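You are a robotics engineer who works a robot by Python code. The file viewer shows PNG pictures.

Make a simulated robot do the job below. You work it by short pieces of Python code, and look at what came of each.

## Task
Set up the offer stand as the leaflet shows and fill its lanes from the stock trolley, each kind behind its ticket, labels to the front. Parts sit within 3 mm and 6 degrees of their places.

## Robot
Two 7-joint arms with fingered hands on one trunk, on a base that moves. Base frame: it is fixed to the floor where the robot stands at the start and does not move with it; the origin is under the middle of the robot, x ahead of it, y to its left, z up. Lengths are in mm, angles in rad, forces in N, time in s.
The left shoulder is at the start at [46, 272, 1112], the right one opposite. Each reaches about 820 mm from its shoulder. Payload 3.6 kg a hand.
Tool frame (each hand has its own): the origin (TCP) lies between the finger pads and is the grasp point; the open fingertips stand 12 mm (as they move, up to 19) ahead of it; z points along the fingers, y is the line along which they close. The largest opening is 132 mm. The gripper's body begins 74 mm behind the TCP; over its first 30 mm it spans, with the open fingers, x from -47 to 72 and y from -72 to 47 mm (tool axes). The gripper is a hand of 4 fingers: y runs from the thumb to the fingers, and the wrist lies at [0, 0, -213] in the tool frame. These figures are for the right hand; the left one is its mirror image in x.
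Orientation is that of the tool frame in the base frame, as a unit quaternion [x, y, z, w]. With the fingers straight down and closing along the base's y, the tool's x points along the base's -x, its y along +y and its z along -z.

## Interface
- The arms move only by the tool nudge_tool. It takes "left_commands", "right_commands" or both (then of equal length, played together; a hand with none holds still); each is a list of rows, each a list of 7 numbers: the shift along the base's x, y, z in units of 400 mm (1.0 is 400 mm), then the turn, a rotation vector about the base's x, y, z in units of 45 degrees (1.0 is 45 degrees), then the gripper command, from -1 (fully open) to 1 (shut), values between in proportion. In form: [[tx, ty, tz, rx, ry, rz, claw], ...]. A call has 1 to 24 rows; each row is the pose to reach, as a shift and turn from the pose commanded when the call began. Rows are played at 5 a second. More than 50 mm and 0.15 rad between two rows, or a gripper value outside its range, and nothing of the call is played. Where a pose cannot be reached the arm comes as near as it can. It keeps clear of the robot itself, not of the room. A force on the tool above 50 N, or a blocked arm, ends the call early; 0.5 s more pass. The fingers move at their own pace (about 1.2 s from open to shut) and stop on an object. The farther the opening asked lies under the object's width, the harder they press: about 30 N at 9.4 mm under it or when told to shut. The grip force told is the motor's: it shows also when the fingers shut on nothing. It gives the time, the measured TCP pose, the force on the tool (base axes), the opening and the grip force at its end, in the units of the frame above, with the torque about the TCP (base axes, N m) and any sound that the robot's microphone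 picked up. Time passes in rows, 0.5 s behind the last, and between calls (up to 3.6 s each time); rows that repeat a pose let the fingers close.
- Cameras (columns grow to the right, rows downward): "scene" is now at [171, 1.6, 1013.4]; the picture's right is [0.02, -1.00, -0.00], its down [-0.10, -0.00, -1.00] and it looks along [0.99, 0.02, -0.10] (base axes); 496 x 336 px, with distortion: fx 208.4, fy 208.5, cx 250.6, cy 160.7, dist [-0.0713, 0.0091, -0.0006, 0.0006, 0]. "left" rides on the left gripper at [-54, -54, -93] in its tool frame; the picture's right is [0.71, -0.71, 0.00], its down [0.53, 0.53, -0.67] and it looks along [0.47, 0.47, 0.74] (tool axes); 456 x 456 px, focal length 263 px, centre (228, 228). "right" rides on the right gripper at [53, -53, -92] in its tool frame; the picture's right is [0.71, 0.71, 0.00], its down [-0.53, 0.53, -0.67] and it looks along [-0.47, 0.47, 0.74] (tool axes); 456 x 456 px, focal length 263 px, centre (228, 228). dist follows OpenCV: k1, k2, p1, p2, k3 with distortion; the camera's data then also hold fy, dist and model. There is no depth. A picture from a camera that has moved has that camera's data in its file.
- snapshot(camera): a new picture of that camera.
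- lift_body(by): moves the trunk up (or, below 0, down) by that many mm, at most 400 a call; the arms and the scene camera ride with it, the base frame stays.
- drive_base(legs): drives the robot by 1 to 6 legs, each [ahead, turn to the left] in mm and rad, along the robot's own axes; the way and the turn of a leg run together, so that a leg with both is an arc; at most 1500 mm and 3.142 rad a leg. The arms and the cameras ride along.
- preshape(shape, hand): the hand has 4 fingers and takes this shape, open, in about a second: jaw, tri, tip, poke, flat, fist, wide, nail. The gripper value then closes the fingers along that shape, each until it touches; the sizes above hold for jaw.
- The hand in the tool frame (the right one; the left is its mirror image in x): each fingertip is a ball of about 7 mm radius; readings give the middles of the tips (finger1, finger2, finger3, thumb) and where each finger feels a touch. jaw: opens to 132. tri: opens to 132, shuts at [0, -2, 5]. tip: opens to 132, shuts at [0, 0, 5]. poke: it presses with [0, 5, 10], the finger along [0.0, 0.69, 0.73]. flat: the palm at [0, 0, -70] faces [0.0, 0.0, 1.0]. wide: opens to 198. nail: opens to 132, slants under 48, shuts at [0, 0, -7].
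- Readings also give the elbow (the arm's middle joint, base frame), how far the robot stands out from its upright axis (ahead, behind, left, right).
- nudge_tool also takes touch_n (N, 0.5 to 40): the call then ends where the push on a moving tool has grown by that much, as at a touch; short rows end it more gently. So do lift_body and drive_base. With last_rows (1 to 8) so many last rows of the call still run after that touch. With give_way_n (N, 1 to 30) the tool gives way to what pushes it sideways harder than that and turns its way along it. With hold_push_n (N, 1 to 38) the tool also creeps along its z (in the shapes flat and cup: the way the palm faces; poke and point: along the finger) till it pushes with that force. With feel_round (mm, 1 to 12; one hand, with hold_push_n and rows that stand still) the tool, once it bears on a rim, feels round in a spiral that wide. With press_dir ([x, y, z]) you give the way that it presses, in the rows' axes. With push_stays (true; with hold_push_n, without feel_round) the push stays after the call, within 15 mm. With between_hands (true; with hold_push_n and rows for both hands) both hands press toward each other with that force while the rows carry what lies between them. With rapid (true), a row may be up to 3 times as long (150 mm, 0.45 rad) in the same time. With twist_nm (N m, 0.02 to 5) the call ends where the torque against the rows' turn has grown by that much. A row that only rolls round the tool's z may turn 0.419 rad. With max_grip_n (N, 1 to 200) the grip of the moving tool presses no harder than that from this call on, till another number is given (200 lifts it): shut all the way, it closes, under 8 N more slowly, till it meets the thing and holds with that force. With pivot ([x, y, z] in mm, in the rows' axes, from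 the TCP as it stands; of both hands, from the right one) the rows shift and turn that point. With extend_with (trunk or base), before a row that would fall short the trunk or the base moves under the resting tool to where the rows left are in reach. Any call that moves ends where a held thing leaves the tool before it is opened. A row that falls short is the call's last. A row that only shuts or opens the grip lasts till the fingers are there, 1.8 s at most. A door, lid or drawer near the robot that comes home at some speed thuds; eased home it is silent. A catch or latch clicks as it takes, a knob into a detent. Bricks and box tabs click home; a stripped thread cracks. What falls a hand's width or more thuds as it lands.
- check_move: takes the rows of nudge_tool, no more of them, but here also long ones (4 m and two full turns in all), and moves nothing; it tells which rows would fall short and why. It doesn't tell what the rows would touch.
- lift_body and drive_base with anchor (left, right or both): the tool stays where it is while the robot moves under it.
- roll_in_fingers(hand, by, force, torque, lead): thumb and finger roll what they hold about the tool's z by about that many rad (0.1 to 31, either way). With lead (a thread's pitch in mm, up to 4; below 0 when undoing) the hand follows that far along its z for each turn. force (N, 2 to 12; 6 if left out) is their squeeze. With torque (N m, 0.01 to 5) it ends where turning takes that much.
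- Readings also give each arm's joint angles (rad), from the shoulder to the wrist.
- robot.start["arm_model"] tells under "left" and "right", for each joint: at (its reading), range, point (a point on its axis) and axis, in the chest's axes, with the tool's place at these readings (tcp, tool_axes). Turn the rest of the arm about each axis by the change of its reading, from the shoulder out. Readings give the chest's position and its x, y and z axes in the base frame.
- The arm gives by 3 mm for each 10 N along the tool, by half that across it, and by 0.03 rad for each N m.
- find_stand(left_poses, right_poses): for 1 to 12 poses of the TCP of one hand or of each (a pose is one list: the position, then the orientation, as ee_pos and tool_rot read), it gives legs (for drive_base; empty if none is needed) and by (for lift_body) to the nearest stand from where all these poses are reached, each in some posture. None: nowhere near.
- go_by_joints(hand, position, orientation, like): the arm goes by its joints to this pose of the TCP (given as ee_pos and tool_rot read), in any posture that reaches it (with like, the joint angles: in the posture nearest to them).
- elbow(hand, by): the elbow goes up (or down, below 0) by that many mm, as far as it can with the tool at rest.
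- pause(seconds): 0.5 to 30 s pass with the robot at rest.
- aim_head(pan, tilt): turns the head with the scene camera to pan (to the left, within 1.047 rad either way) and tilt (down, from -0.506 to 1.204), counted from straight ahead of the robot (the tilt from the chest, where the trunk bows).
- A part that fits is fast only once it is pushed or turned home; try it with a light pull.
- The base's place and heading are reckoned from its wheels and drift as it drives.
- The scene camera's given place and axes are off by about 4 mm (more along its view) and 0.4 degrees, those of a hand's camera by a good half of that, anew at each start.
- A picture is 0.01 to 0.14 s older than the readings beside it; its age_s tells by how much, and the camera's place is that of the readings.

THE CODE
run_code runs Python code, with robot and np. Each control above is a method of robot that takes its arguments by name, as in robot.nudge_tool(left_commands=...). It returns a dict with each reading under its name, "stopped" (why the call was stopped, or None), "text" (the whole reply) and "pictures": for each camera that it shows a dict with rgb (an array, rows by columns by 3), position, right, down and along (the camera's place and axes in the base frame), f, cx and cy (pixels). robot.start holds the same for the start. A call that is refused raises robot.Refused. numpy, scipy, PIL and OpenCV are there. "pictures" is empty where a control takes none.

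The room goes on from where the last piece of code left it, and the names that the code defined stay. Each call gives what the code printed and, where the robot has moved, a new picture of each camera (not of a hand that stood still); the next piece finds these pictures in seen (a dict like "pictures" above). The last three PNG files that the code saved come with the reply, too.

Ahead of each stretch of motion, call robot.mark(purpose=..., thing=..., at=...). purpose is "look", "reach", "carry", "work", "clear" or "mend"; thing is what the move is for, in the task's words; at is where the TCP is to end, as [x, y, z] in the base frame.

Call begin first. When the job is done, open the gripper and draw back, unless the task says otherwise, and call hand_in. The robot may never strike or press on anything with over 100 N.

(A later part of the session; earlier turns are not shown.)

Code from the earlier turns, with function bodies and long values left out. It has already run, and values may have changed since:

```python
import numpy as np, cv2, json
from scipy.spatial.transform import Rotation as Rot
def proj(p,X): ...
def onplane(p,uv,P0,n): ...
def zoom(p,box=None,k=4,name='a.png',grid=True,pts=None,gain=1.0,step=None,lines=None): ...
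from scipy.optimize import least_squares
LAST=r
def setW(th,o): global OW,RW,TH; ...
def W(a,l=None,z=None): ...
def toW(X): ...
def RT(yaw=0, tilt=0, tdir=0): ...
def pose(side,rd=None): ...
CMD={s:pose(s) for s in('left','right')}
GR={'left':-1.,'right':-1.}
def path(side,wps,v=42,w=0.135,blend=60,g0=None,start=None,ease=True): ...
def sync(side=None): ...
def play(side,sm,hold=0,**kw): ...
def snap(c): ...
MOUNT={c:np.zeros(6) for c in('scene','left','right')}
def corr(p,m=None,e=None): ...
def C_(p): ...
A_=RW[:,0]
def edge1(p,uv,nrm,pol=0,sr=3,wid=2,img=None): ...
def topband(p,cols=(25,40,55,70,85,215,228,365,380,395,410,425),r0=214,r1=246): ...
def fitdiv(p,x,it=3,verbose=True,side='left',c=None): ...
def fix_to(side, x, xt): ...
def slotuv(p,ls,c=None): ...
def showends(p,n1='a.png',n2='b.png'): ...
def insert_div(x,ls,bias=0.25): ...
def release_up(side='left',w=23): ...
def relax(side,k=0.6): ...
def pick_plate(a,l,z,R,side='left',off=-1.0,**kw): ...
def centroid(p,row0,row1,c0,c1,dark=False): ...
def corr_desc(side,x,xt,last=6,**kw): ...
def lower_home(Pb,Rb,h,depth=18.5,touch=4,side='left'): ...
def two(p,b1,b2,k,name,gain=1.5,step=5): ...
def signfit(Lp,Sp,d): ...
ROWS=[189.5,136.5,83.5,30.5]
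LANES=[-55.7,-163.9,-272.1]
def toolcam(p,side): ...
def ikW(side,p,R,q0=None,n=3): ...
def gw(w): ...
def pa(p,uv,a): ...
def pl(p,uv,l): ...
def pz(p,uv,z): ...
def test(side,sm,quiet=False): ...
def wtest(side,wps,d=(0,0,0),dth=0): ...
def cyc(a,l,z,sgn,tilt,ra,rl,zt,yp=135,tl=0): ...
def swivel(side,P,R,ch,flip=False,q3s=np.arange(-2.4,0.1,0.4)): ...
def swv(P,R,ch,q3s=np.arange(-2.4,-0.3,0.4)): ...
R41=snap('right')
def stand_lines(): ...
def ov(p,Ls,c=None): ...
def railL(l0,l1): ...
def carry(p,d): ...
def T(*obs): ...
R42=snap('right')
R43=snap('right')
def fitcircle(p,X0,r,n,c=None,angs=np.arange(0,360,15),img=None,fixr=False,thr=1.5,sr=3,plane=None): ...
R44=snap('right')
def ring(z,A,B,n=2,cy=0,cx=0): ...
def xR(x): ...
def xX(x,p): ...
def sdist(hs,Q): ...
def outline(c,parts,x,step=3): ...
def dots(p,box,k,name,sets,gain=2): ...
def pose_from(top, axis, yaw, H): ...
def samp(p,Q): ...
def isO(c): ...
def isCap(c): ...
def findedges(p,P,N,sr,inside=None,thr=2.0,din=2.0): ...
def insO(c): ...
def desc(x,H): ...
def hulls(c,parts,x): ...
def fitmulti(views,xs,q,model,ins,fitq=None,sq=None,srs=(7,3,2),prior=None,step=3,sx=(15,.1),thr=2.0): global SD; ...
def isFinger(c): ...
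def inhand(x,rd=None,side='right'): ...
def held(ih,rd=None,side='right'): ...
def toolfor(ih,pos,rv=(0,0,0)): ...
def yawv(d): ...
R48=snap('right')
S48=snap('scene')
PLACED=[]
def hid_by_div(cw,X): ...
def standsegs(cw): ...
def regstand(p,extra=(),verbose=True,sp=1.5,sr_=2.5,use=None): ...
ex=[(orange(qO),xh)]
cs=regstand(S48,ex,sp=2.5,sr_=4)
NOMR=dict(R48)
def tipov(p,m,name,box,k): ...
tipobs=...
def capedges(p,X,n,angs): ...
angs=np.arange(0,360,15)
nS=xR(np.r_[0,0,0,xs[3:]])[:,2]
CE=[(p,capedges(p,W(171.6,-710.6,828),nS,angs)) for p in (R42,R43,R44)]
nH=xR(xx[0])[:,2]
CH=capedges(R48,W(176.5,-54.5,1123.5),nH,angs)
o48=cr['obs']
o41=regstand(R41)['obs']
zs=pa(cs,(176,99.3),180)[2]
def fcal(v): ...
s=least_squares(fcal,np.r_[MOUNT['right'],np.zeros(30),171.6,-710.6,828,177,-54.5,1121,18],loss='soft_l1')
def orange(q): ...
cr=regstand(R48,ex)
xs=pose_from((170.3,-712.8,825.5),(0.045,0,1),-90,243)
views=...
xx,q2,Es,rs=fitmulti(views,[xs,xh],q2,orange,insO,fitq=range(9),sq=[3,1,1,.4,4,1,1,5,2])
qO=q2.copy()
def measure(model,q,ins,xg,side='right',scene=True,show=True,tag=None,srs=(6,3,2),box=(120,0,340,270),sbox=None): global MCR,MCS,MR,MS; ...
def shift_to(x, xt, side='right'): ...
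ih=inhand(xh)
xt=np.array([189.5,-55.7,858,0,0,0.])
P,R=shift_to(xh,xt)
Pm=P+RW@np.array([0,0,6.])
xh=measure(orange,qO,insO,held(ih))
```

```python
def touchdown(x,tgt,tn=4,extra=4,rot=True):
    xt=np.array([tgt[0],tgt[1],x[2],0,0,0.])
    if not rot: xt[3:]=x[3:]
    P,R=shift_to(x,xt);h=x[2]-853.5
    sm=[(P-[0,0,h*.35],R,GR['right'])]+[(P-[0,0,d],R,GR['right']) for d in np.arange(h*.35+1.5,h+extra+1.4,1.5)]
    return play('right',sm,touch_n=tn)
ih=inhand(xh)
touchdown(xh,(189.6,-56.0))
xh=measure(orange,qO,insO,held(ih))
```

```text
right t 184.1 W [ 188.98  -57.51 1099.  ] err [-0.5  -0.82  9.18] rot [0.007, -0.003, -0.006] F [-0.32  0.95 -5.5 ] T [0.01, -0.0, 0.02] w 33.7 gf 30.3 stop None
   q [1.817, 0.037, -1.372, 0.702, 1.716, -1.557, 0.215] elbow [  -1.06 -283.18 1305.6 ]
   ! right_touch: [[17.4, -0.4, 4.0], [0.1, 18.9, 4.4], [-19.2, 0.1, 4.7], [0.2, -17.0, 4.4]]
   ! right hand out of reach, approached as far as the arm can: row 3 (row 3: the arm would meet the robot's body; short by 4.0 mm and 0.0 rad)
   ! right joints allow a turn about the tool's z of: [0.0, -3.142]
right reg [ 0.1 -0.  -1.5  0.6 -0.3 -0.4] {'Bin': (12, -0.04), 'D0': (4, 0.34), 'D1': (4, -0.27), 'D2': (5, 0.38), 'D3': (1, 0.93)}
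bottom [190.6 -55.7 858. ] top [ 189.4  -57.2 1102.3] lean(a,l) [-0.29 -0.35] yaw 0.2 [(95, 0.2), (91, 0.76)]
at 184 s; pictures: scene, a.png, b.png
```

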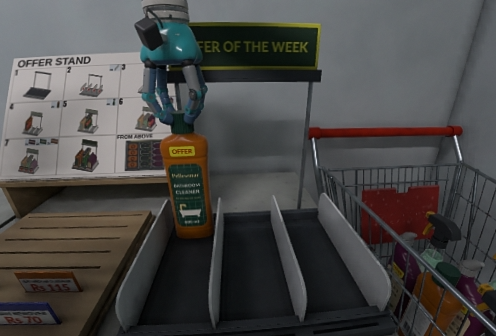

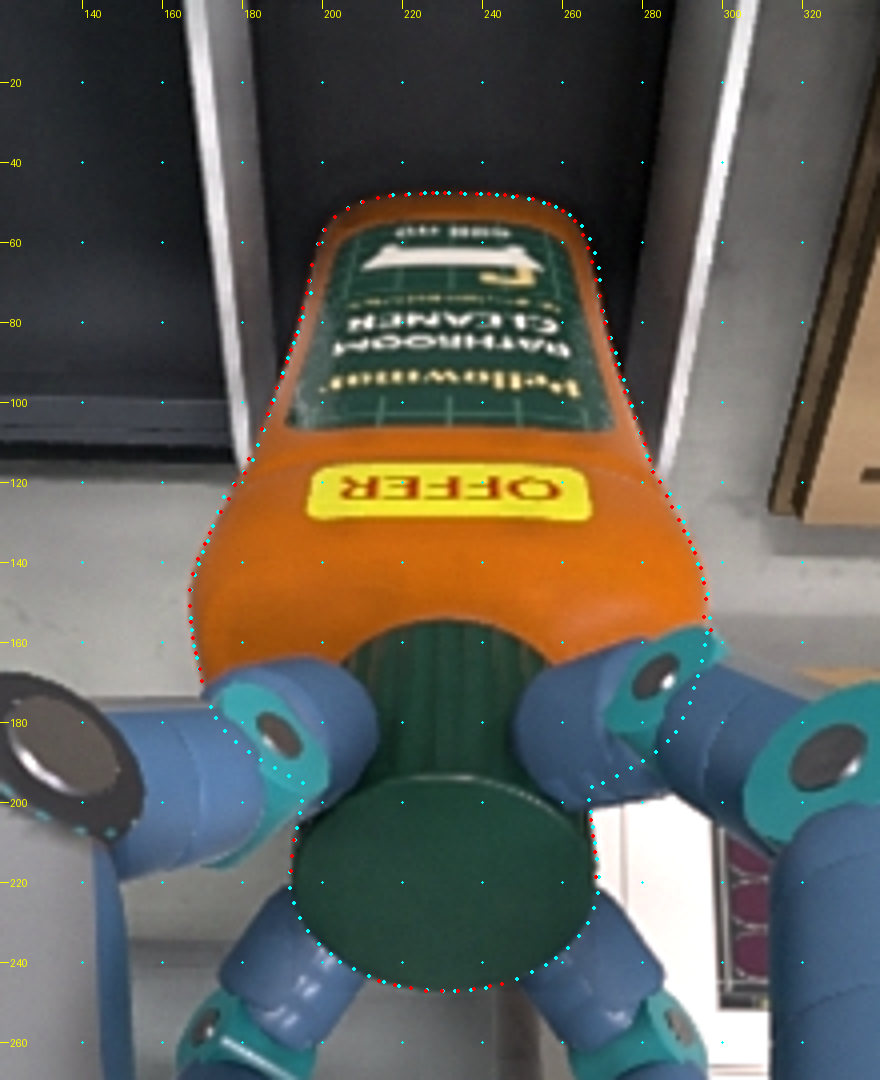

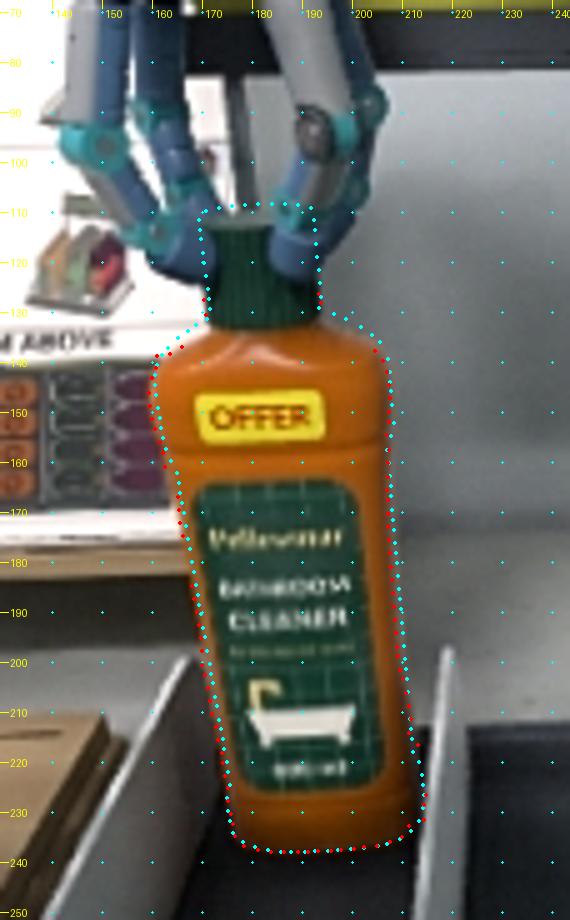

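```python
sync('right')
print(robot.check_move(right_commands=[[0,0,0,0,0,0,1]])['text'])
P,R=pose('right');print((P+np.array(LAST['right_fingertips'])@R.T).round(1))
print(robot.check_move(right_commands=[[0,0,-4/400,0,0,0,1],[0,0,-9/400,0,0,0,1]])['text'])
for a in (136.5,83.5,30.5):
    sm=[(W(a,-56,1150),RT(45),1),(W(a,-56,1110),RT(45),1),(W(a,-56,1085),RT(45),1)]
    print(a,test('right',sm,True))
```

```text
every row is in reach
right fingertips at the last pose, as now bent (base frame): [[925.0, -291.0, 1094.0], [952.0, -280.0, 1095.0], [963.0, -309.0, 1095.0], [934.0, -319.0, 1093.0]]
[[ 924.9 -291.2 1095.2]
 [ 951.5 -280.1 1096.6]
 [ 961.9 -309.6 1096.2]
 [ 933.5 -318.4 1093.8]]
every row is in reach
right fingertips at the last pose, as now bent (base frame): [[925.0, -291.0, 1085.0], [952.0, -280.0, 1086.0], [963.0, -309.0, 1086.0], [934.0, -319.0, 1084.0]]
136.5 every row is in reach
83.5 every row is in reach
30.5 every row is in reach
at 184 s; pictures: scene
```

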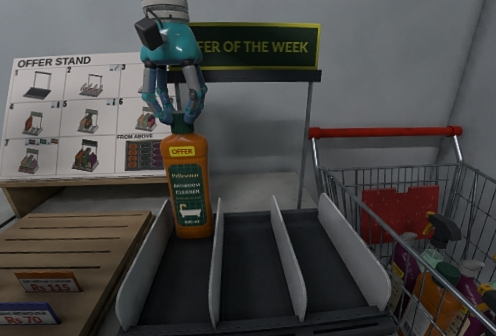

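```python
P,R=CMD['right'];P=P-[0,0,1.0];CMD['right']=(P,R)
d=RW@np.array([-0.8,0,0])
sm=[(P+d-[0,0,z],R,1.) for z in (3.5,5,6.5)]
print(test('right',sm,True))
play('right',sm,touch_n=4)
xh=measure(orange,qO,insO,held(ih))
```

```text
every row is in reach
right t 185.3 W [ 187.75  -57.73 1094.4 ] err [0. 0. 0.] rot [0.0, 0.0, 0.0] F [-0.44 -0.06 -3.  ] T [-0.03, -0.01, 0.02] w 34.1 gf 30.0 stop stopped in row 3 (right hand): the force on the tool changed by as much as was asked; the commanded pose now lies on the row's line, as far along as the tool got
   q [1.81, 0.042, -1.372, 0.717, 1.71, -1.552, 0.223] elbow [  -1.05 -288.24 1301.2 ]
   ! right_touch: [[17.3, 0.7, 3.2], [0.2, 19.1, 4.4], [-19.6, 0.3, 3.9], [0.1, -17.4, 4.3]]
   ! right joints allow a turn about the tool's z of: [2.793, -3.142]
   ! stopped in row 3 (right hand): the force on the tool changed by as much as was asked; the commanded pose now lies on the row's line, as far along as the tool got
right reg [ 0.7  1.  -0.6 -0.4  0.6 -0.8] {'Bin': (12, 0.0), 'D0': (4, 0.43), 'D1': (4, -0.32), 'D2': (5, 0.38), 'D3': (1, 0.69)}
bottom [188.7 -56.4 855. ] top [ 187.5  -57.5 1099.3] lean(a,l) [-0.28 -0.25] yaw 0.1 [(97, 0.24), (94, 0.73)]
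at 185 s; pictures: scene, right, a.png, b.png
```

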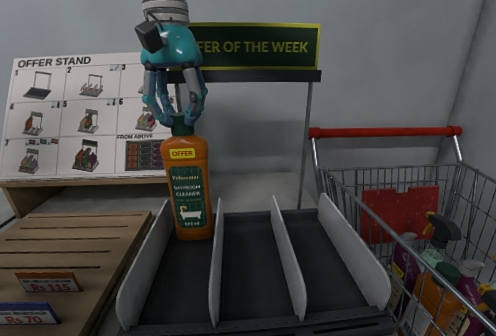

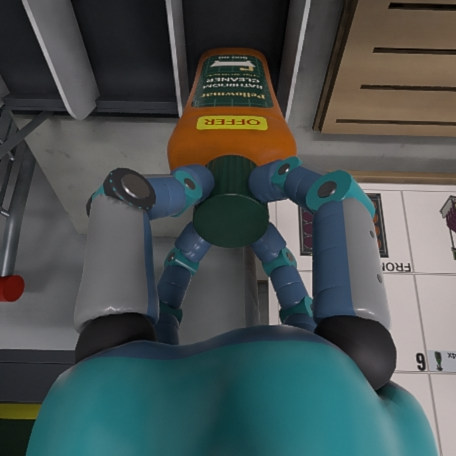

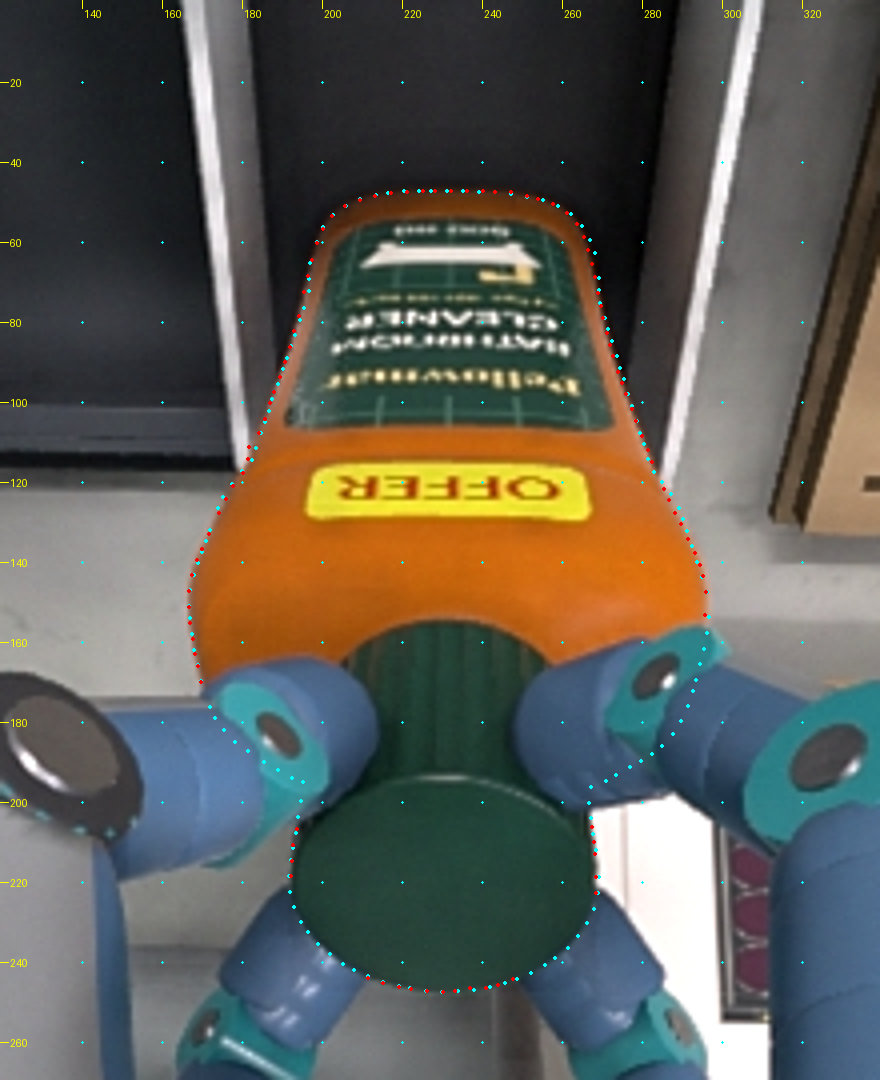

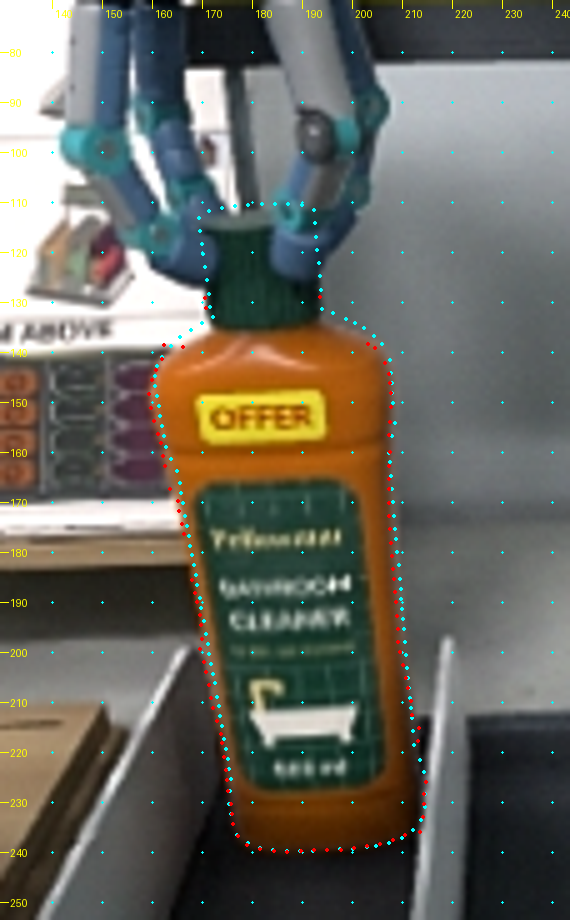

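```python
relax('right',0.0)
P,R=CMD['right'];g=gw(52)
robot.mark(purpose="clear",thing="orange bottle",at=(P+RW@np.array([-14,0,32.])).tolist())
play('right',[(P,R,g)]*3+[(P+RW@np.array([-5,0,2.]),R,g),(P+RW@np.array([-8,0,14.]),R,g),(P+RW@np.array([-16,0,34.]),R,g)])
print(LAST['right_fingertips'])
x1=measure(orange,qO,insO,np.array([189,-56,853.5,0,0,0.]),srs=(4,2))
```

```text
right t 188.4 W [ 171.66  -58.93 1126.7 ] err [-0.09 -1.2  -1.7 ] rot [-0.011, 0.002, 0.002] F [ 0.22  0.03 -0.4 ] T [-0.02, -0.02, -0.03] w 51.0 gf 0.1 stop None
   q [1.854, 0.093, -1.335, 0.815, 1.724, -1.607, 0.288] elbow [   0.46 -299.59 1321.2 ]
   ! right joints allow a turn about the tool's z of: [2.618, -3.142]
[[33.1, -0.4, 4.5], [-1.2, 32.3, 5.3], [-33.2, 0.2, 5.8], [0.4, -32.7, 5.8]]
right reg [ 1.2  1.4 -2.  -0.2  0.1 -0. ] {'Bin': (12, 0.0), 'D0': (5, 0.48), 'D1': (6, -0.39), 'D2': (6, 0.25), 'D3': (4, 0.64)}
bottom [188.5 -56.7 855.8] top [ 186.7  -57.6 1100.1] lean(a,l) [-0.42 -0.23] yaw 0.6 [(98, 0.25), (109, 0.73)]
at 188 s; pictures: scene, right, a.png, b.png
```

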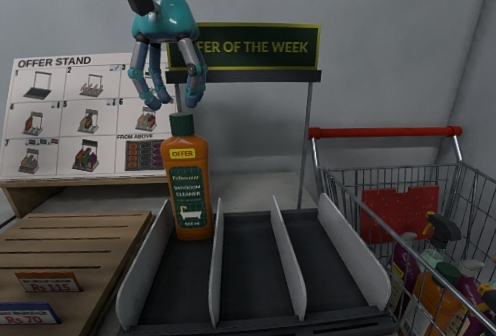

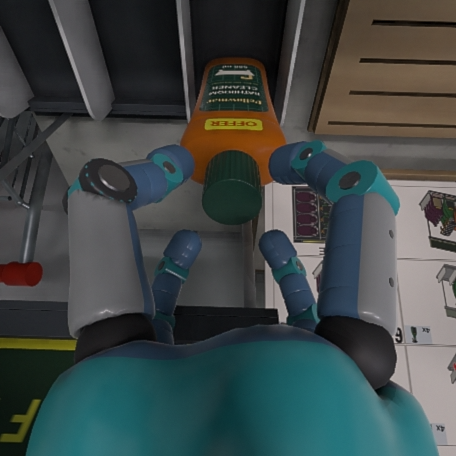

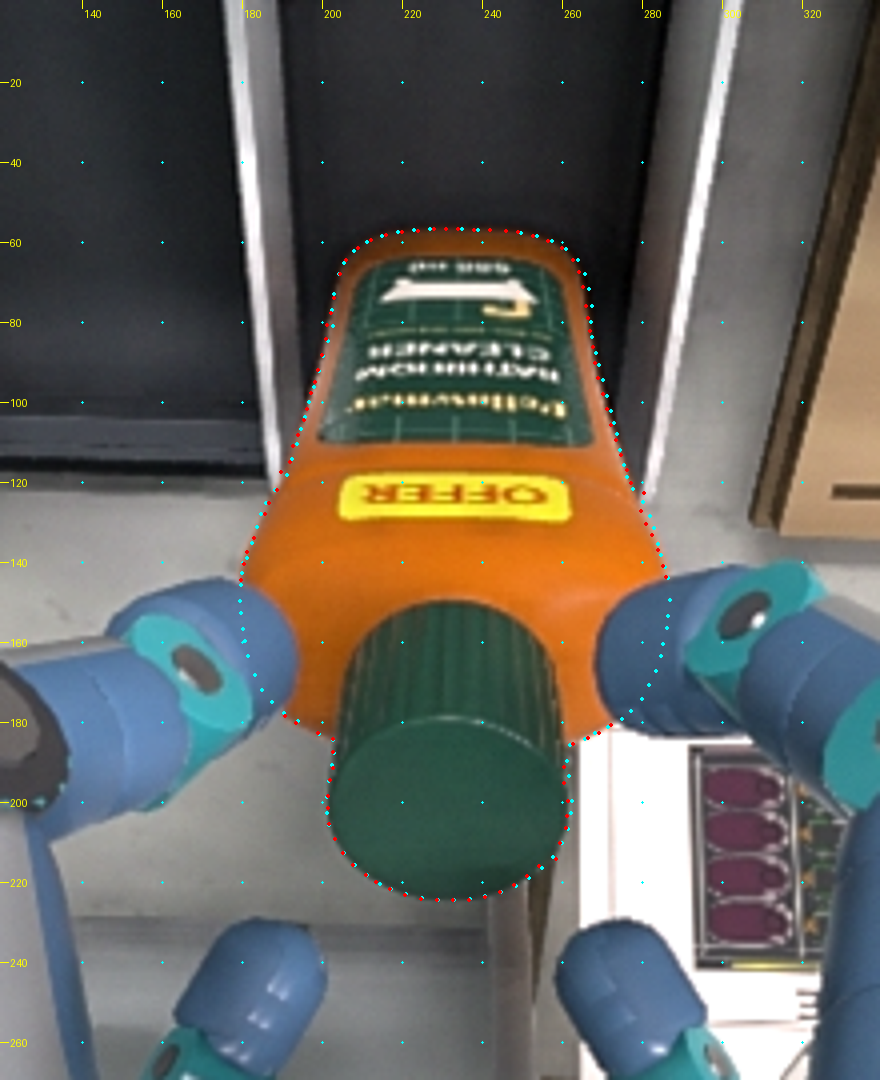

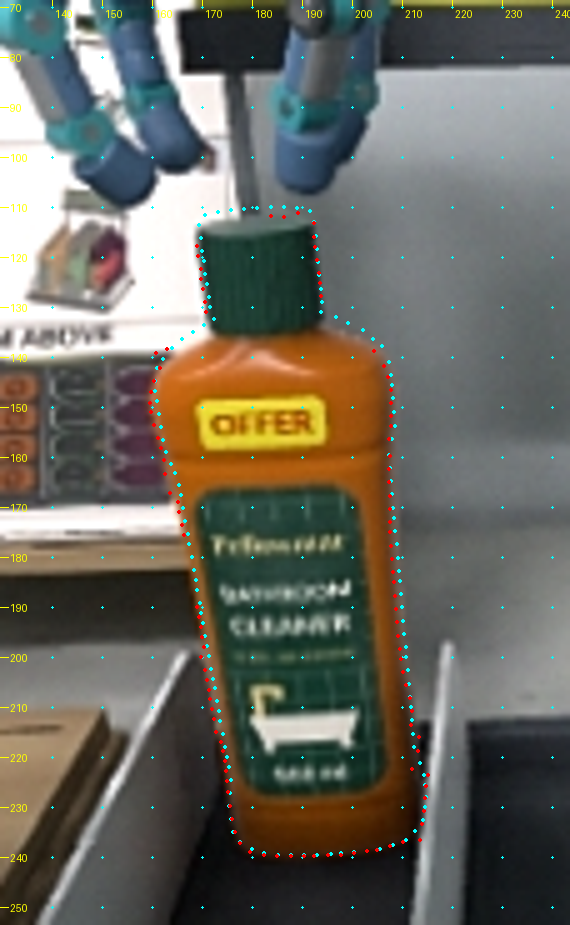

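```python
R50,S50=MR,MS
def orange(q):
    H,A,B,n,hs,ws,ds,zw,zf,rc=q[:10]
    hc=31
    R_=[ring(0,A-2.5,B-2.5,n),ring(4,A,B,n),ring(zf,A,B,n),ring(zf+6,A-ws,B-ds,n),ring(zw-10,A-ws,B-ds,n),ring(zw,A,B,n),ring(hs,A,B,n)]
    z1=H-hc-2
    for f,u in ((.92,.28),(.7,.55),(.35,.8),(0,1.)):
        R_.append(ring(hs+(z1-hs)*u,16+(A-16)*f,16+(B-16)*f**.7,2+(n-2)*f))
    parts=[np.r_[a,b] for a,b in zip(R_[:-1],R_[1:])]
    parts.append(np.r_[ring(H-hc,rc,rc),ring(H,rc,rc)])
    return parts
qO=np.r_[qO[:9],17.9];qO[6]=.5
def fitstanding(pics,x,q,model,ins,fitq=(),sq=(),extraE=None,srs=(3,2),masks=None,sp=1.2,srot=2.0):
    x=np.array(x,float);x[2]=853.5;x[3:5]=0;q0=np.array(q,float);fitq=list(fitq);sq=np.array(sq,float);n=len(pics)
    obs=[regstand(p,[(model(q0),x)],verbose=False).get('obs',[]) for p in pics];v=np.r_[x[0],x[1],x[5]*100,np.zeros(6*n),np.zeros(len(fitq))]
    def un(v):
        qq=q0.copy();qq[fitq]+=v[3+6*n:]*sq
        return np.array([v[0],v[1],853.5,0,0,v[2]/100]),qq,[corr(C_(p),np.zeros(6),v[3+6*i:9+6*i]) for i,p in enumerate(pics)]
    for sr in srs:
        X,qq,cs_=un(v);Es=[]
        for i,(p,c) in enumerate(zip(pics,cs_)):
            P,N,I=outline(c,model(qq),X,3 if p['cam']!='scene' else 2);E=findedges(p,P,N,sr,ins)[0]
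            if masks and masks[i] and len(E): E=E[np.array([bool(masks[i](e)) for e in E])]
            Es.append(E)
        ne=sum(len(E) for E in Es)
        def f(v):
            X,qq,cs_=un(v);m=model(qq);r=[sdist(hulls(c,m,X),E)/1.0 for c,E in zip(cs_,Es) if len(E)]
            for o,c in zip(obs,cs_):
                if o: r.append(((proj(c,W(np.array([k[1] for k in o])))-np.array([k[2] for k in o]))*np.array([k[3] for k in o])).sum(1)/np.array([1.6 if k[0][0]=='D' else .7 for k in o]))
            for i,p in enumerate(pics): r.append(v[3+6*i:9+6*i]/(np.array([sp]*3+[srot]*3)*(2 if p['cam']=='scene' else 1)))
            r.append(v[3+6*n:]);return np.concatenate(r)
        for it in range(5):
            r=f(v);J=np.array([(f(v+e*.03)-r)/.03 for e in np.eye(len(v))]).T
            w=np.ones(len(r));w[:ne]=1/(1+(r[:ne]/.9)**2);Hs=J.T@(J*w[:,None]);dv=-np.linalg.solve(Hs+.02*np.eye(len(v)),J.T@(w*r));v=v+dv/max(1,np.abs(dv).max()/2)
    X,qq,cs_=un(v);sd=np.sqrt(np.diag(np.linalg.inv(Hs)))
    print('a %.1f l %.1f yaw %.1f'%(X[0],X[1],np.degrees(X[5])),'sd',sd[:3].round(2),'cams',v[3:3+6*n].round(1).tolist(),[(len(E),round(float(np.median(np.abs(sdist(hulls(c,model(qq),X),E)))),2)) for c,E in zip(cs_,Es) if len(E)])
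    return X,qq,cs_,Es
x1,q3,cs_,Es=fitstanding([R50,S50],x1,qO,orange,insO,fitq=range(10),sq=[3,1,1,.4,3,1,.5,4,2,.3]);print(q3)
dots(R50,(130,30,330,250),5,'a.png',[(outline(cs_[0],orange(q3),x1)[0],'cyan'),(Es[0],'red')],gain=1.6)
dots(S50,(140,100,240,250),7,'b.png',[(outline(cs_[1],orange(q3),x1,2)[0],'cyan'),(Es[1],'red')],gain=1.6)
```

```text
a 189.4 l -56.9 yaw 0.8 sd [0.59 0.38 1.32] cams [2.2, 0.8, -1.1, -0.3, -0.9, -1.6, 0.7, 0.1, -0.4, 0.7, -2.2, 1.9] [(100, 0.21), (117, 0.42)]
[243.02  38.81  22.5    3.04 190.36   2.61   0.38 167.55  17.74  18.08]
at 188 s; pictures: a.png, b.png
```

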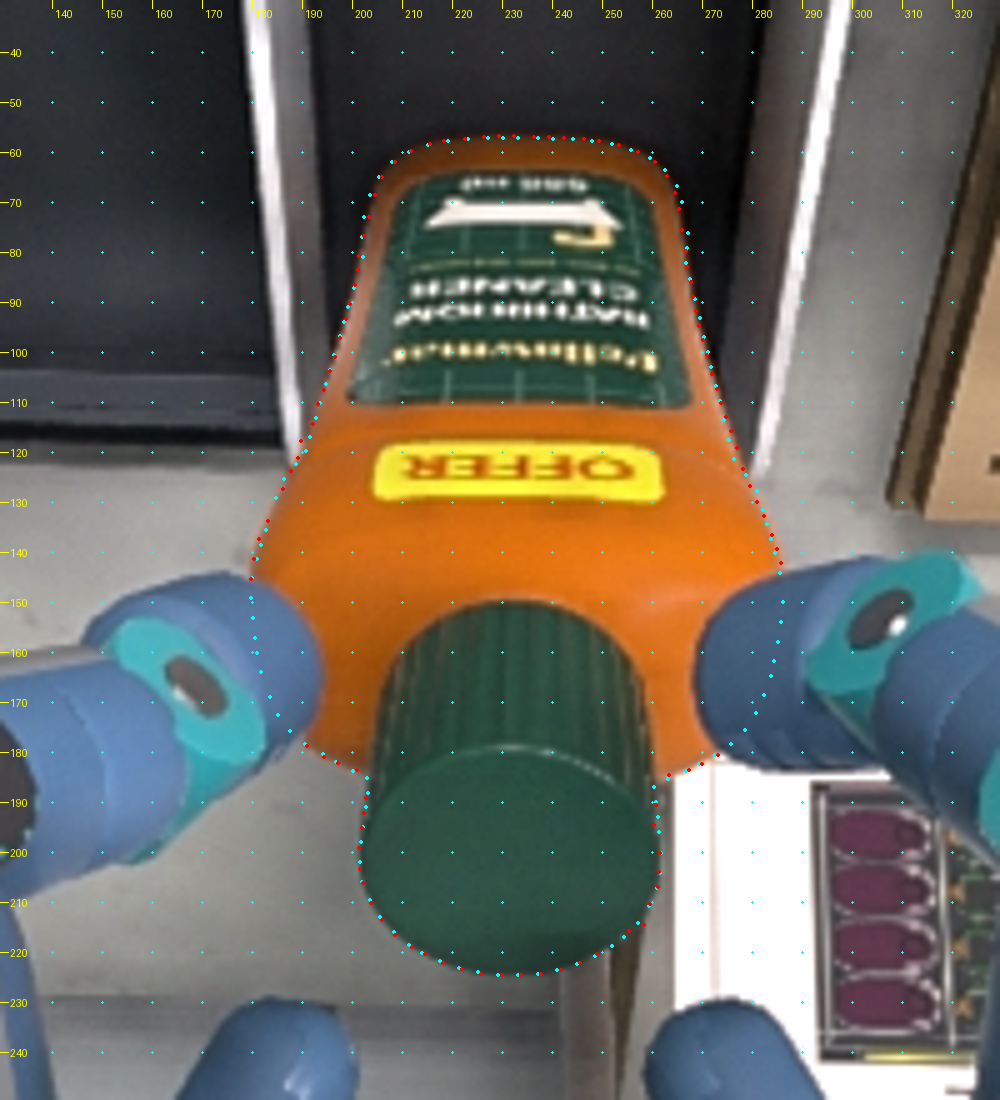

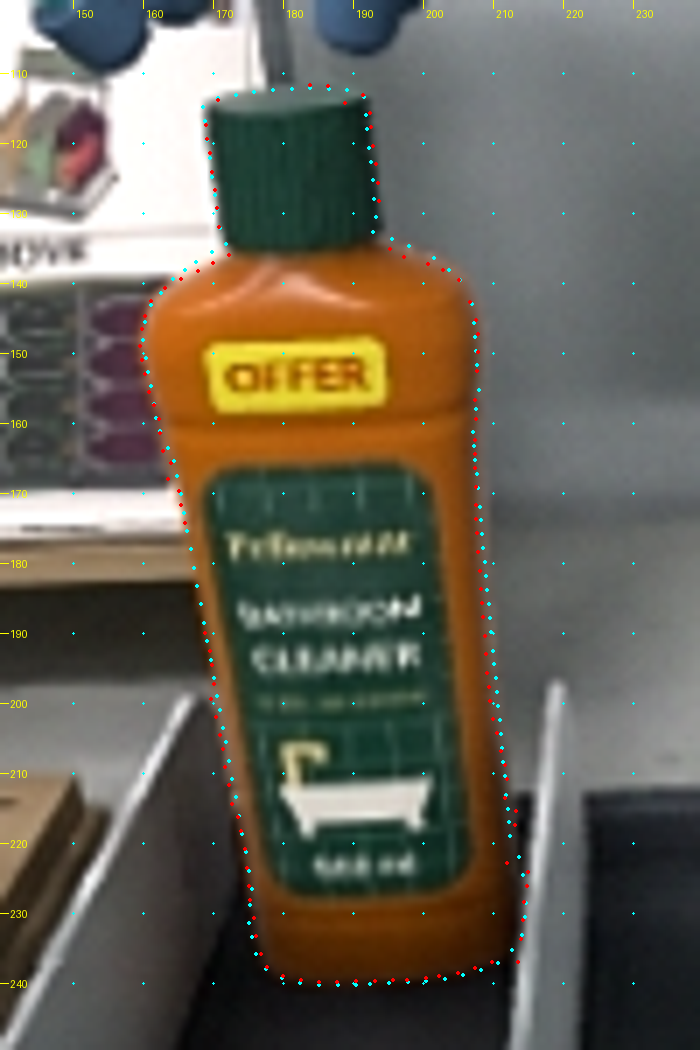

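```python
qO=q3.copy();PLACED.append((orange(qO),x1.copy()))
LEAN=Rot.from_rotvec(RW@np.array([0,np.radians(2.5),0])).as_matrix();uL=LEAN@np.array([0,0,1.])
def showpath(sm,ih=None):
    print([tuple(int(round(v)) for v in toW(P+(R@ih[0] if ih else 0))) for P,R,g in sm])
top=W(71.5,-529,829.5);Rk=LEAN@RT(135)
Ppre=top+42*uL
wps=[(W(135,-110,1150),RT(52),gw(58)),(W(85,-400,1110),LEAN@RT(105),gw(60)),(Ppre+110*uL,Rk,gw(60)),(Ppre,Rk,gw(60))]
sm=path('right',wps,v=[42,48,48,40],blend=[40,90,60]);showpath(sm);t=test('right',sm)
if t.startswith('every'):
    robot.mark(purpose="reach",thing="orange bottle",at=(top-15*uL).tolist())
    play('right',sm,hold=1)
    R51=snap('right');xs=pose_from(toW(top),(0.044,0,1),90,qO[0])
    dots(R51,(100,0,360,270),4,'a.png',[(outline(C_(R51),orange(qO),xs)[0],'cyan')],gain=1.8)
```

```text
[(161, -73, 1135), (141, -105, 1145), (130, -141, 1146), (123, -181, 1140), (116, -221, 1135), (109, -261, 1129), (102, -300, 1124), (96, -340, 1117), (90, -376, 1105), (86, -412, 1087), (83, -446, 1062), (81, -478, 1032), (79, -506, 1000), (77, -523, 965), (76, -529, 928), (74, -529, 890), (73, -529, 871)]
17 rows: every row is in reach
right t 192.8 W [  72.55 -528.38  872.2 ] err [-0.78  0.62  0.74] rot [-0.001, -0.005, 0.007] F [0.06 0.19 0.3 ] T [-0.0, 0.05, 0.01] w 58.3 gf 0.0 stop None
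   q [0.939, 1.283, -1.351, 1.792, 1.412, -1.155, -1.632] elbow [-131.33 -684.58 1215.7 ]
   ! right joints allow a turn about the tool's z of: [4.712, -1.396]
at 193 s; pictures: scene, right, a.png
```

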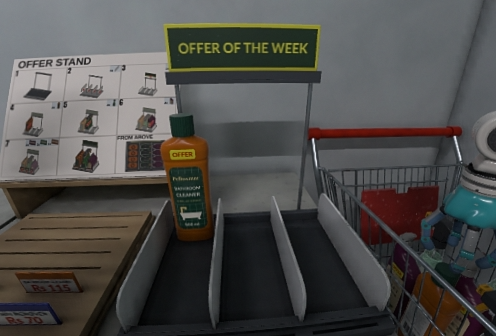

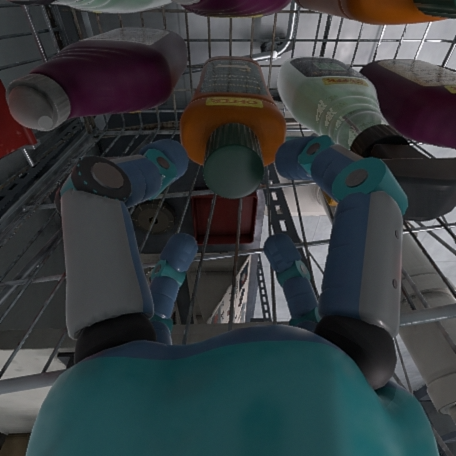

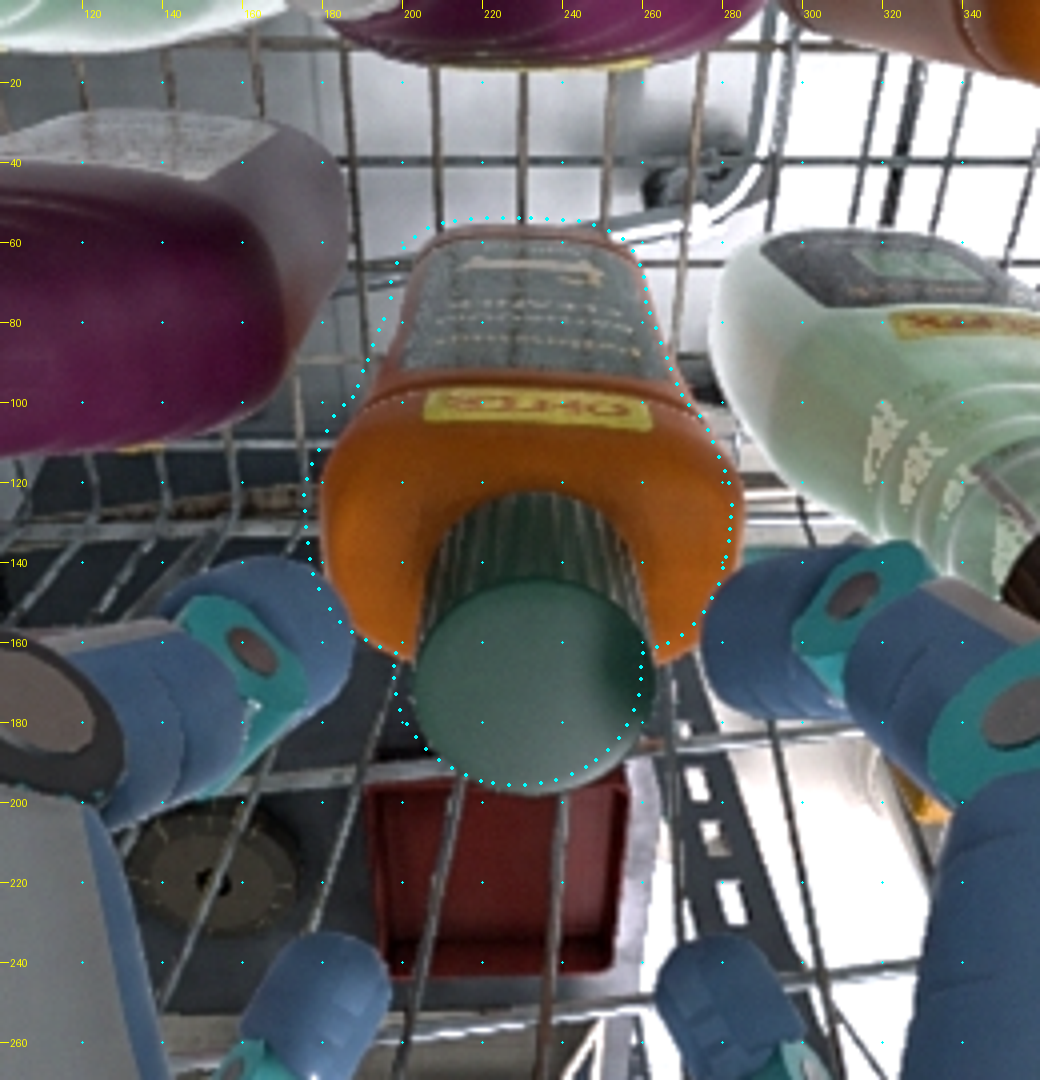

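```python
def fitpick(p,xg,model,q,ins,mask=None,show=True,box=(100,0,360,270),srs=(8,4,2)):
    lean=lambda X:(Rot.from_rotvec(X[0][3:]).as_matrix()[:2,2]-[0.044,0])/.006
    xx,_,Es,rs=fitmulti([(p,C_(p),0,mask)],[xg],q,model,ins,srs=srs,prior=lean);x=xx[0];print(desc(x,q[0]),rs,SD.round(1))
    if show: dots(p,box,4,'a.png',[(outline(C_(p),model(q),x)[0],'cyan'),(Es[0],'red')],gain=1.8)
    return x
xs=fitpick(R51,xs,orange,qO,insO)
X,r,e,n=fitcircle(R51,xX(xs,[0,0,qO[0]]),18,uL,thr=.8);print(toW(X),r,e,n)
zoom(R51,(0,30,130,160),8,'b.png',gain=2.2)
```

```text
bottom [  57.6 -526.8  587.7] top [  69.4 -527.6  830.5] lean(a,l) [ 2.77 -0.2 ] yaw 88.7 [(48, 0.39)] [0.5 0.5 0.4 0.3 0.3 1. ]
[  69.35 -527.35  830.47] 17.670237702437856 0.38297282401652594 24
at 193 s; pictures: a.png, b.png
```

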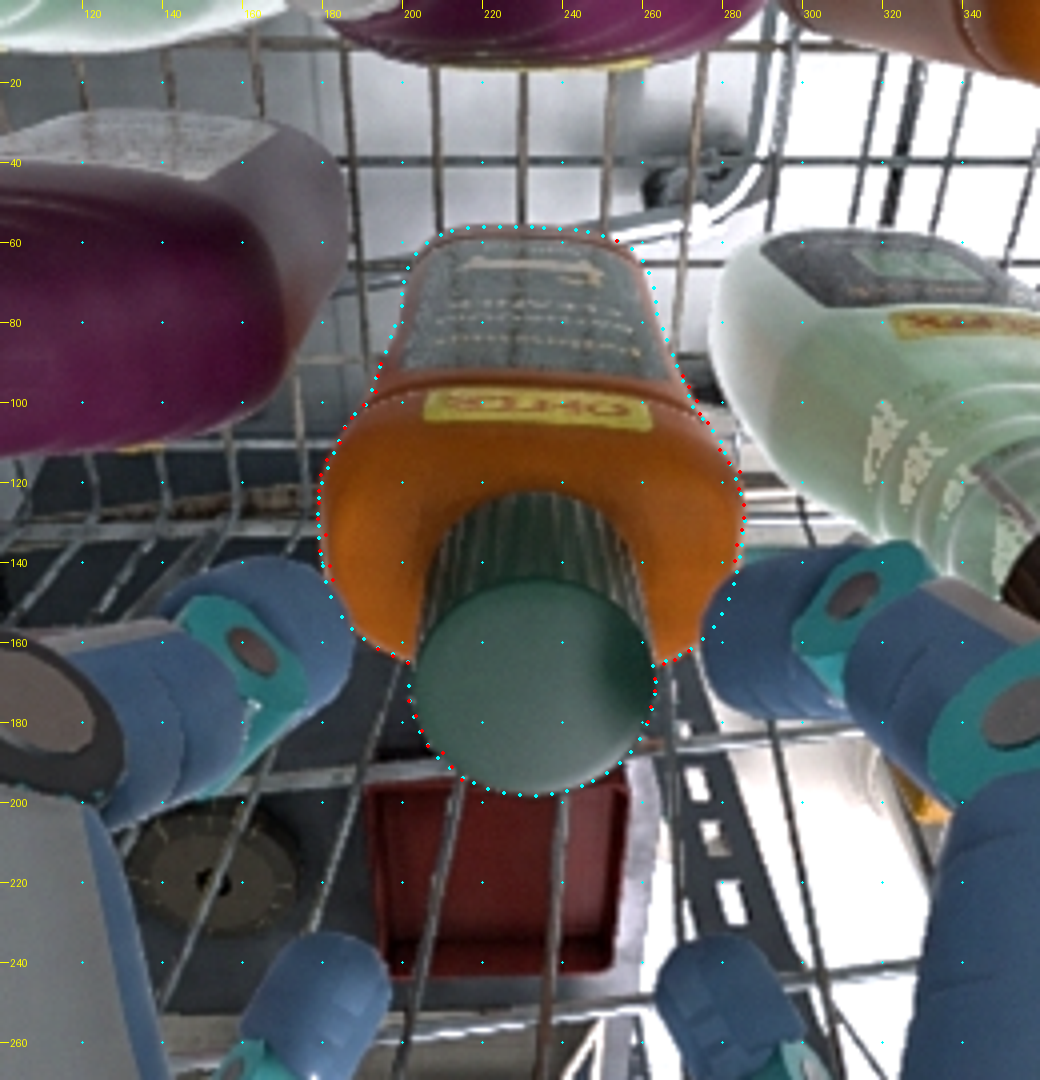

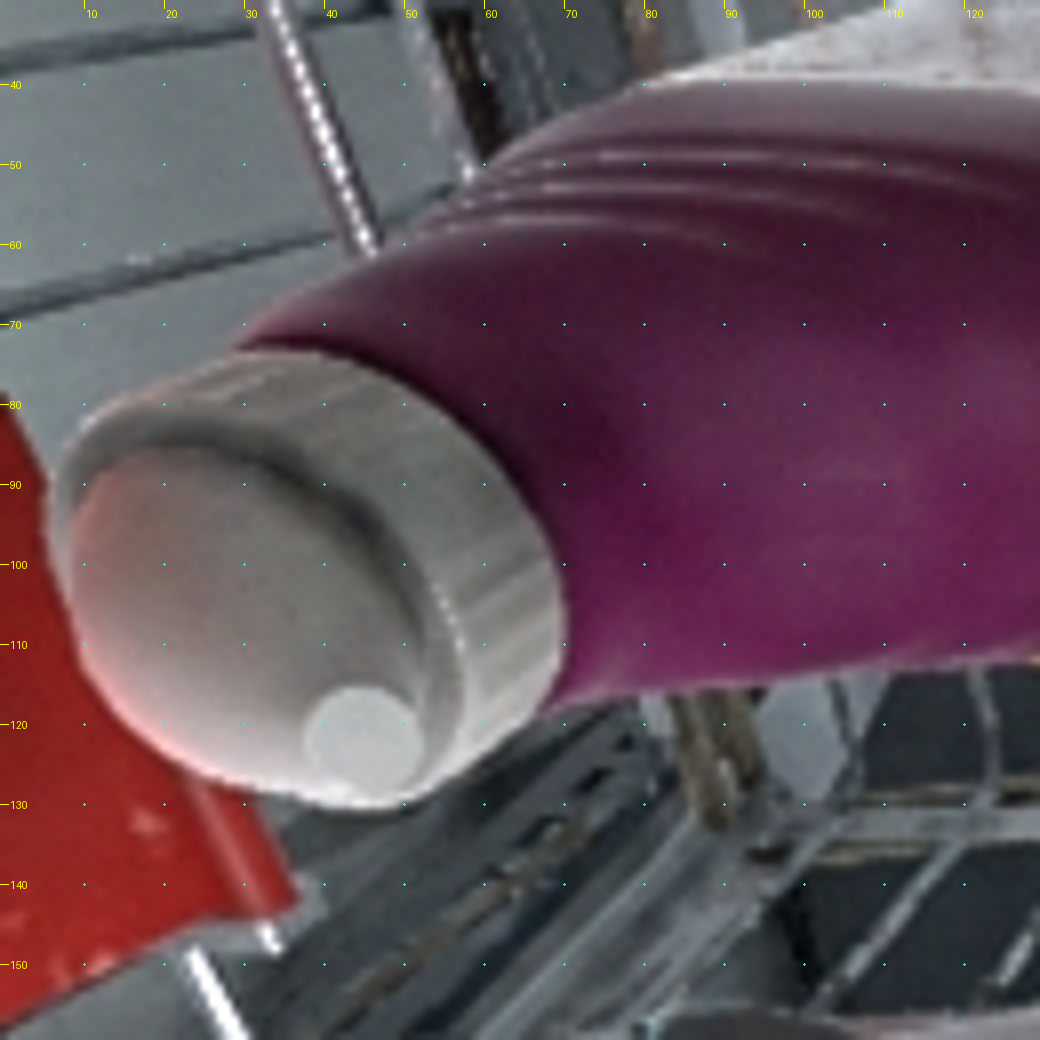

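```python
def graspdown(Pg,Rg_,w0,ws=(44,30),v=24,comp=0.5):
    err=pose('right')[0]-CMD['right'][0];err[2]=0;Pc=Pg-comp*err
    sm=path('right',[(Pc,Rg_,gw(w0))],v=v)
    sm+=[(Pc,Rg_,gw(w0))]+[(Pc,Rg_,gw(w)) for w in ws]+[(Pc,Rg_,1.)]*3
    ok=play('right',sm);print(LAST['right_fingertips']);return ok
top=W(69.4,-527,829.3);Rk=LEAN@RT(134)
graspdown(top-14*uL,Rk,60)
xs=pose_from(toW(top),(0.044,0,1),89,qO[0]);ih=inhand(xs)
R52=snap('right');dots(R52,(100,0,360,290),4,'a.png',[(outline(C_(R52),orange(qO),xs)[0],'cyan')],gain=1.8)
```

```text
right t 195.9 W [  68.66 -527.09  815.3 ] err [-0.52  0.21 -0.01] rot [0.001, -0.004, 0.009] F [0.38 0.19 0.6 ] T [-0.03, -0.01, -0.03] w 36.4 gf 20.8 stop None
   q [0.859, 1.192, -1.381, 1.693, 1.333, -1.072, -1.621] elbow [-124.18 -671.57 1180.3 ]
   ! right_touch: [[18.1, 0.2, 2.7], [-0.2, 16.3, 4.0], [-18.0, 1.2, 4.2], [-0.2, -18.7, 3.9]]
   ! right joints allow a turn about the tool's z of: [4.712, -1.396]
[[22.2, 0.2, 3.5], [-0.5, 20.4, 3.9], [-21.0, 0.0, 4.5], [0.2, -22.5, 4.0]]
at 196 s; pictures: scene, right, a.png
```

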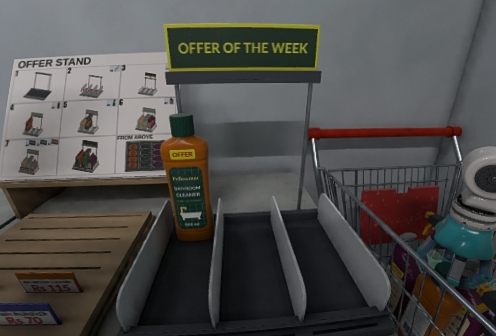

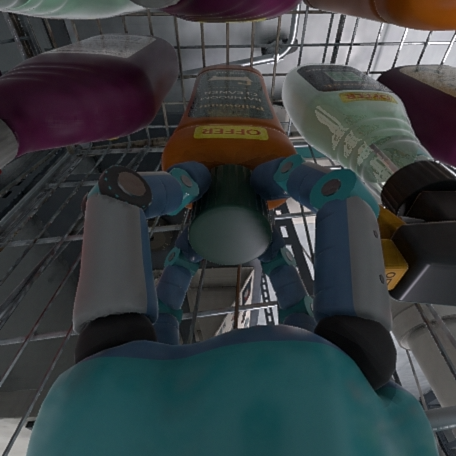

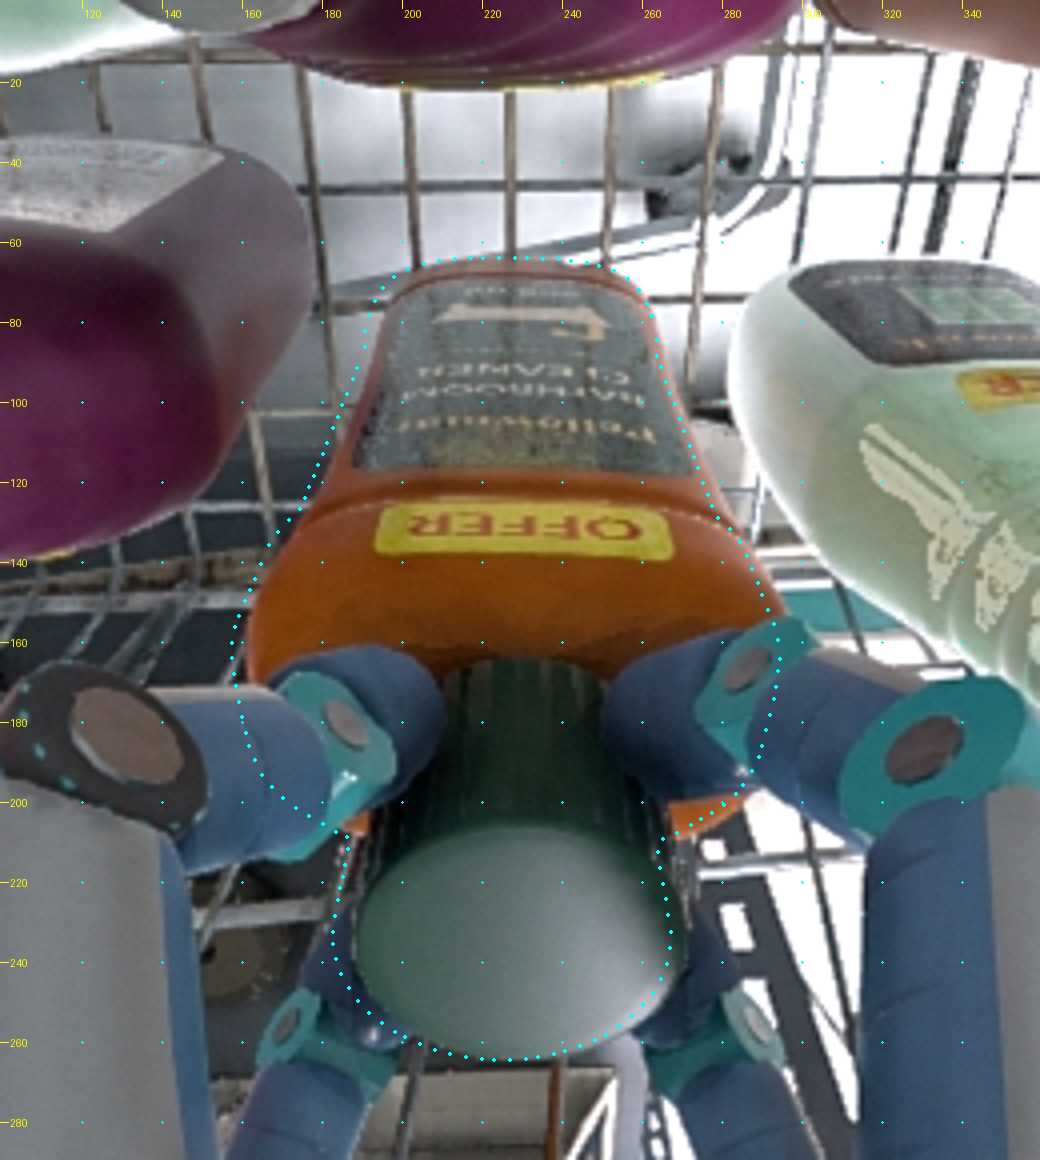

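```python
def carrypath(ih,x0,tgt,lift=292,side_a=4,zover=955,a_off=20,zstop=884,mid=None,rvend=(0,0,0)):
    P0,R0=CMD['right'];yaw0=np.degrees(np.arctan2(*Rot.from_rotvec(x0[3:]).as_matrix()[[1,0],0]));b0=toW(P0+R0@ih[0])
    a=tgt[0]-a_off;ao=min(a,125);l=tgt[1]
    wps=[(P0+10*uL,R0,1.),(P0+70*uL+side_a*A_,R0,1.),(P0+lift*uL+side_a*A_,R0,1.)];v=[10,30,42];bl=[5,20,18]
    b1=b0+lift*uL@RW
    m=mid if mid is not None else (0.55*b1[0]+0.45*max(ao,60),b1[1]+min(130,.45*(l-b1[1])),zover-10)
    fr=(m[1]-b1[1])/(l-b1[1]);fr=min(.5,fr+.1)
    wps+=[(*toolfor(ih,m,yawv(yaw0*(1-fr))),1.),(*toolfor(ih,(ao,l-45,zover),yawv(yaw0*.03)),1.),(*toolfor(ih,(ao+(a-ao)*.1,l,zover-6),rvend),1.),(*toolfor(ih,(a,l,zstop),rvend),1.)]
    v+=[40,42,22,26];bl+=[60,20,14]
    return path('right',wps,v=v,blend=bl)
xx,_,Es,rs=fitmulti([(R52,C_(R52),0,None)],[xs],qO,orange,insO,srs=(7,3,2));print(desc(xx[0],qO[0]),rs);ih=inhand(xx[0]);print(ih[0])
sm=carrypath(ih,xx[0],(ROWS[1],LANES[0]));showpath(sm,ih);t=test('right',sm)
if t.startswith('every'):
    robot.mark(purpose="carry",thing="orange bottle",at=W(ROWS[1],LANES[0],1085).tolist())
    play('right',sm,hold=1)
    xh=measure(orange,qO,insO,held(ih),srs=(12,6,3,2))
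```

```text
bottom [  55.9 -525.7  586.6] top [  67.9 -526.8  829.3] lean(a,l) [ 2.84 -0.24] yaw 86.6 [(55, 0.4)]
[  1.95   3.44 229.05]
[(56, -526, 592), (57, -526, 611), (61, -526, 641), (63, -526, 676), (65, -526, 718), (67, -526, 759), (69, -526, 801), (71, -526, 843), (73, -519, 880), (77, -489, 897), (81, -458, 913), (86, -427, 928), (91, -395, 939), (94, -354, 946), (97, -312, 948), (101, -271, 949), (105, -229, 951), (109, -188, 952), (112, -146, 953), (116, -105, 954), (117, -81, 952), (117, -60, 947), (116, -56, 923), (116, -56, 897), (116, -56, 884)]
25 rows: every row is in reach
right t 202.9 W [ 117.36  -56.84 1111.3 ] err [ 1.16  0.34 -1.78] rot [-0.005, 0.002, 0.007] F [ 0.35  0.1  -6.1 ] T [-0.03, -0.01, 0.0] w 35.7 gf 29.8 stop None
   q [1.833, 0.182, -1.356, 1.11, 1.805, -1.573, 0.443] elbow [   5.4  -321.24 1326.5 ]
   ! right_touch: [[17.8, -0.7, 2.5], [0.3, 16.4, 4.1], [-18.6, -0.5, 4.4], [0.2, -18.7, 3.6]]
   ! right joints allow a turn about the tool's z of: [2.618, -3.316]
right reg [ 0.8  0.8 -0.9 -0.3  0.   0. ] {'D0': (5, 0.28), 'D1': (5, -0.3), 'D2': (10, -0.01), 'D3': (7, 0.27)}
bottom [117.3 -58.8 882.3] top [ 116.1  -58.  1125.3] lean(a,l) [-0.28  0.2 ] yaw 0.9 [(80, 0.45), (72, 0.95)]
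at 203 s; pictures: scene, right, a.png, b.png
```

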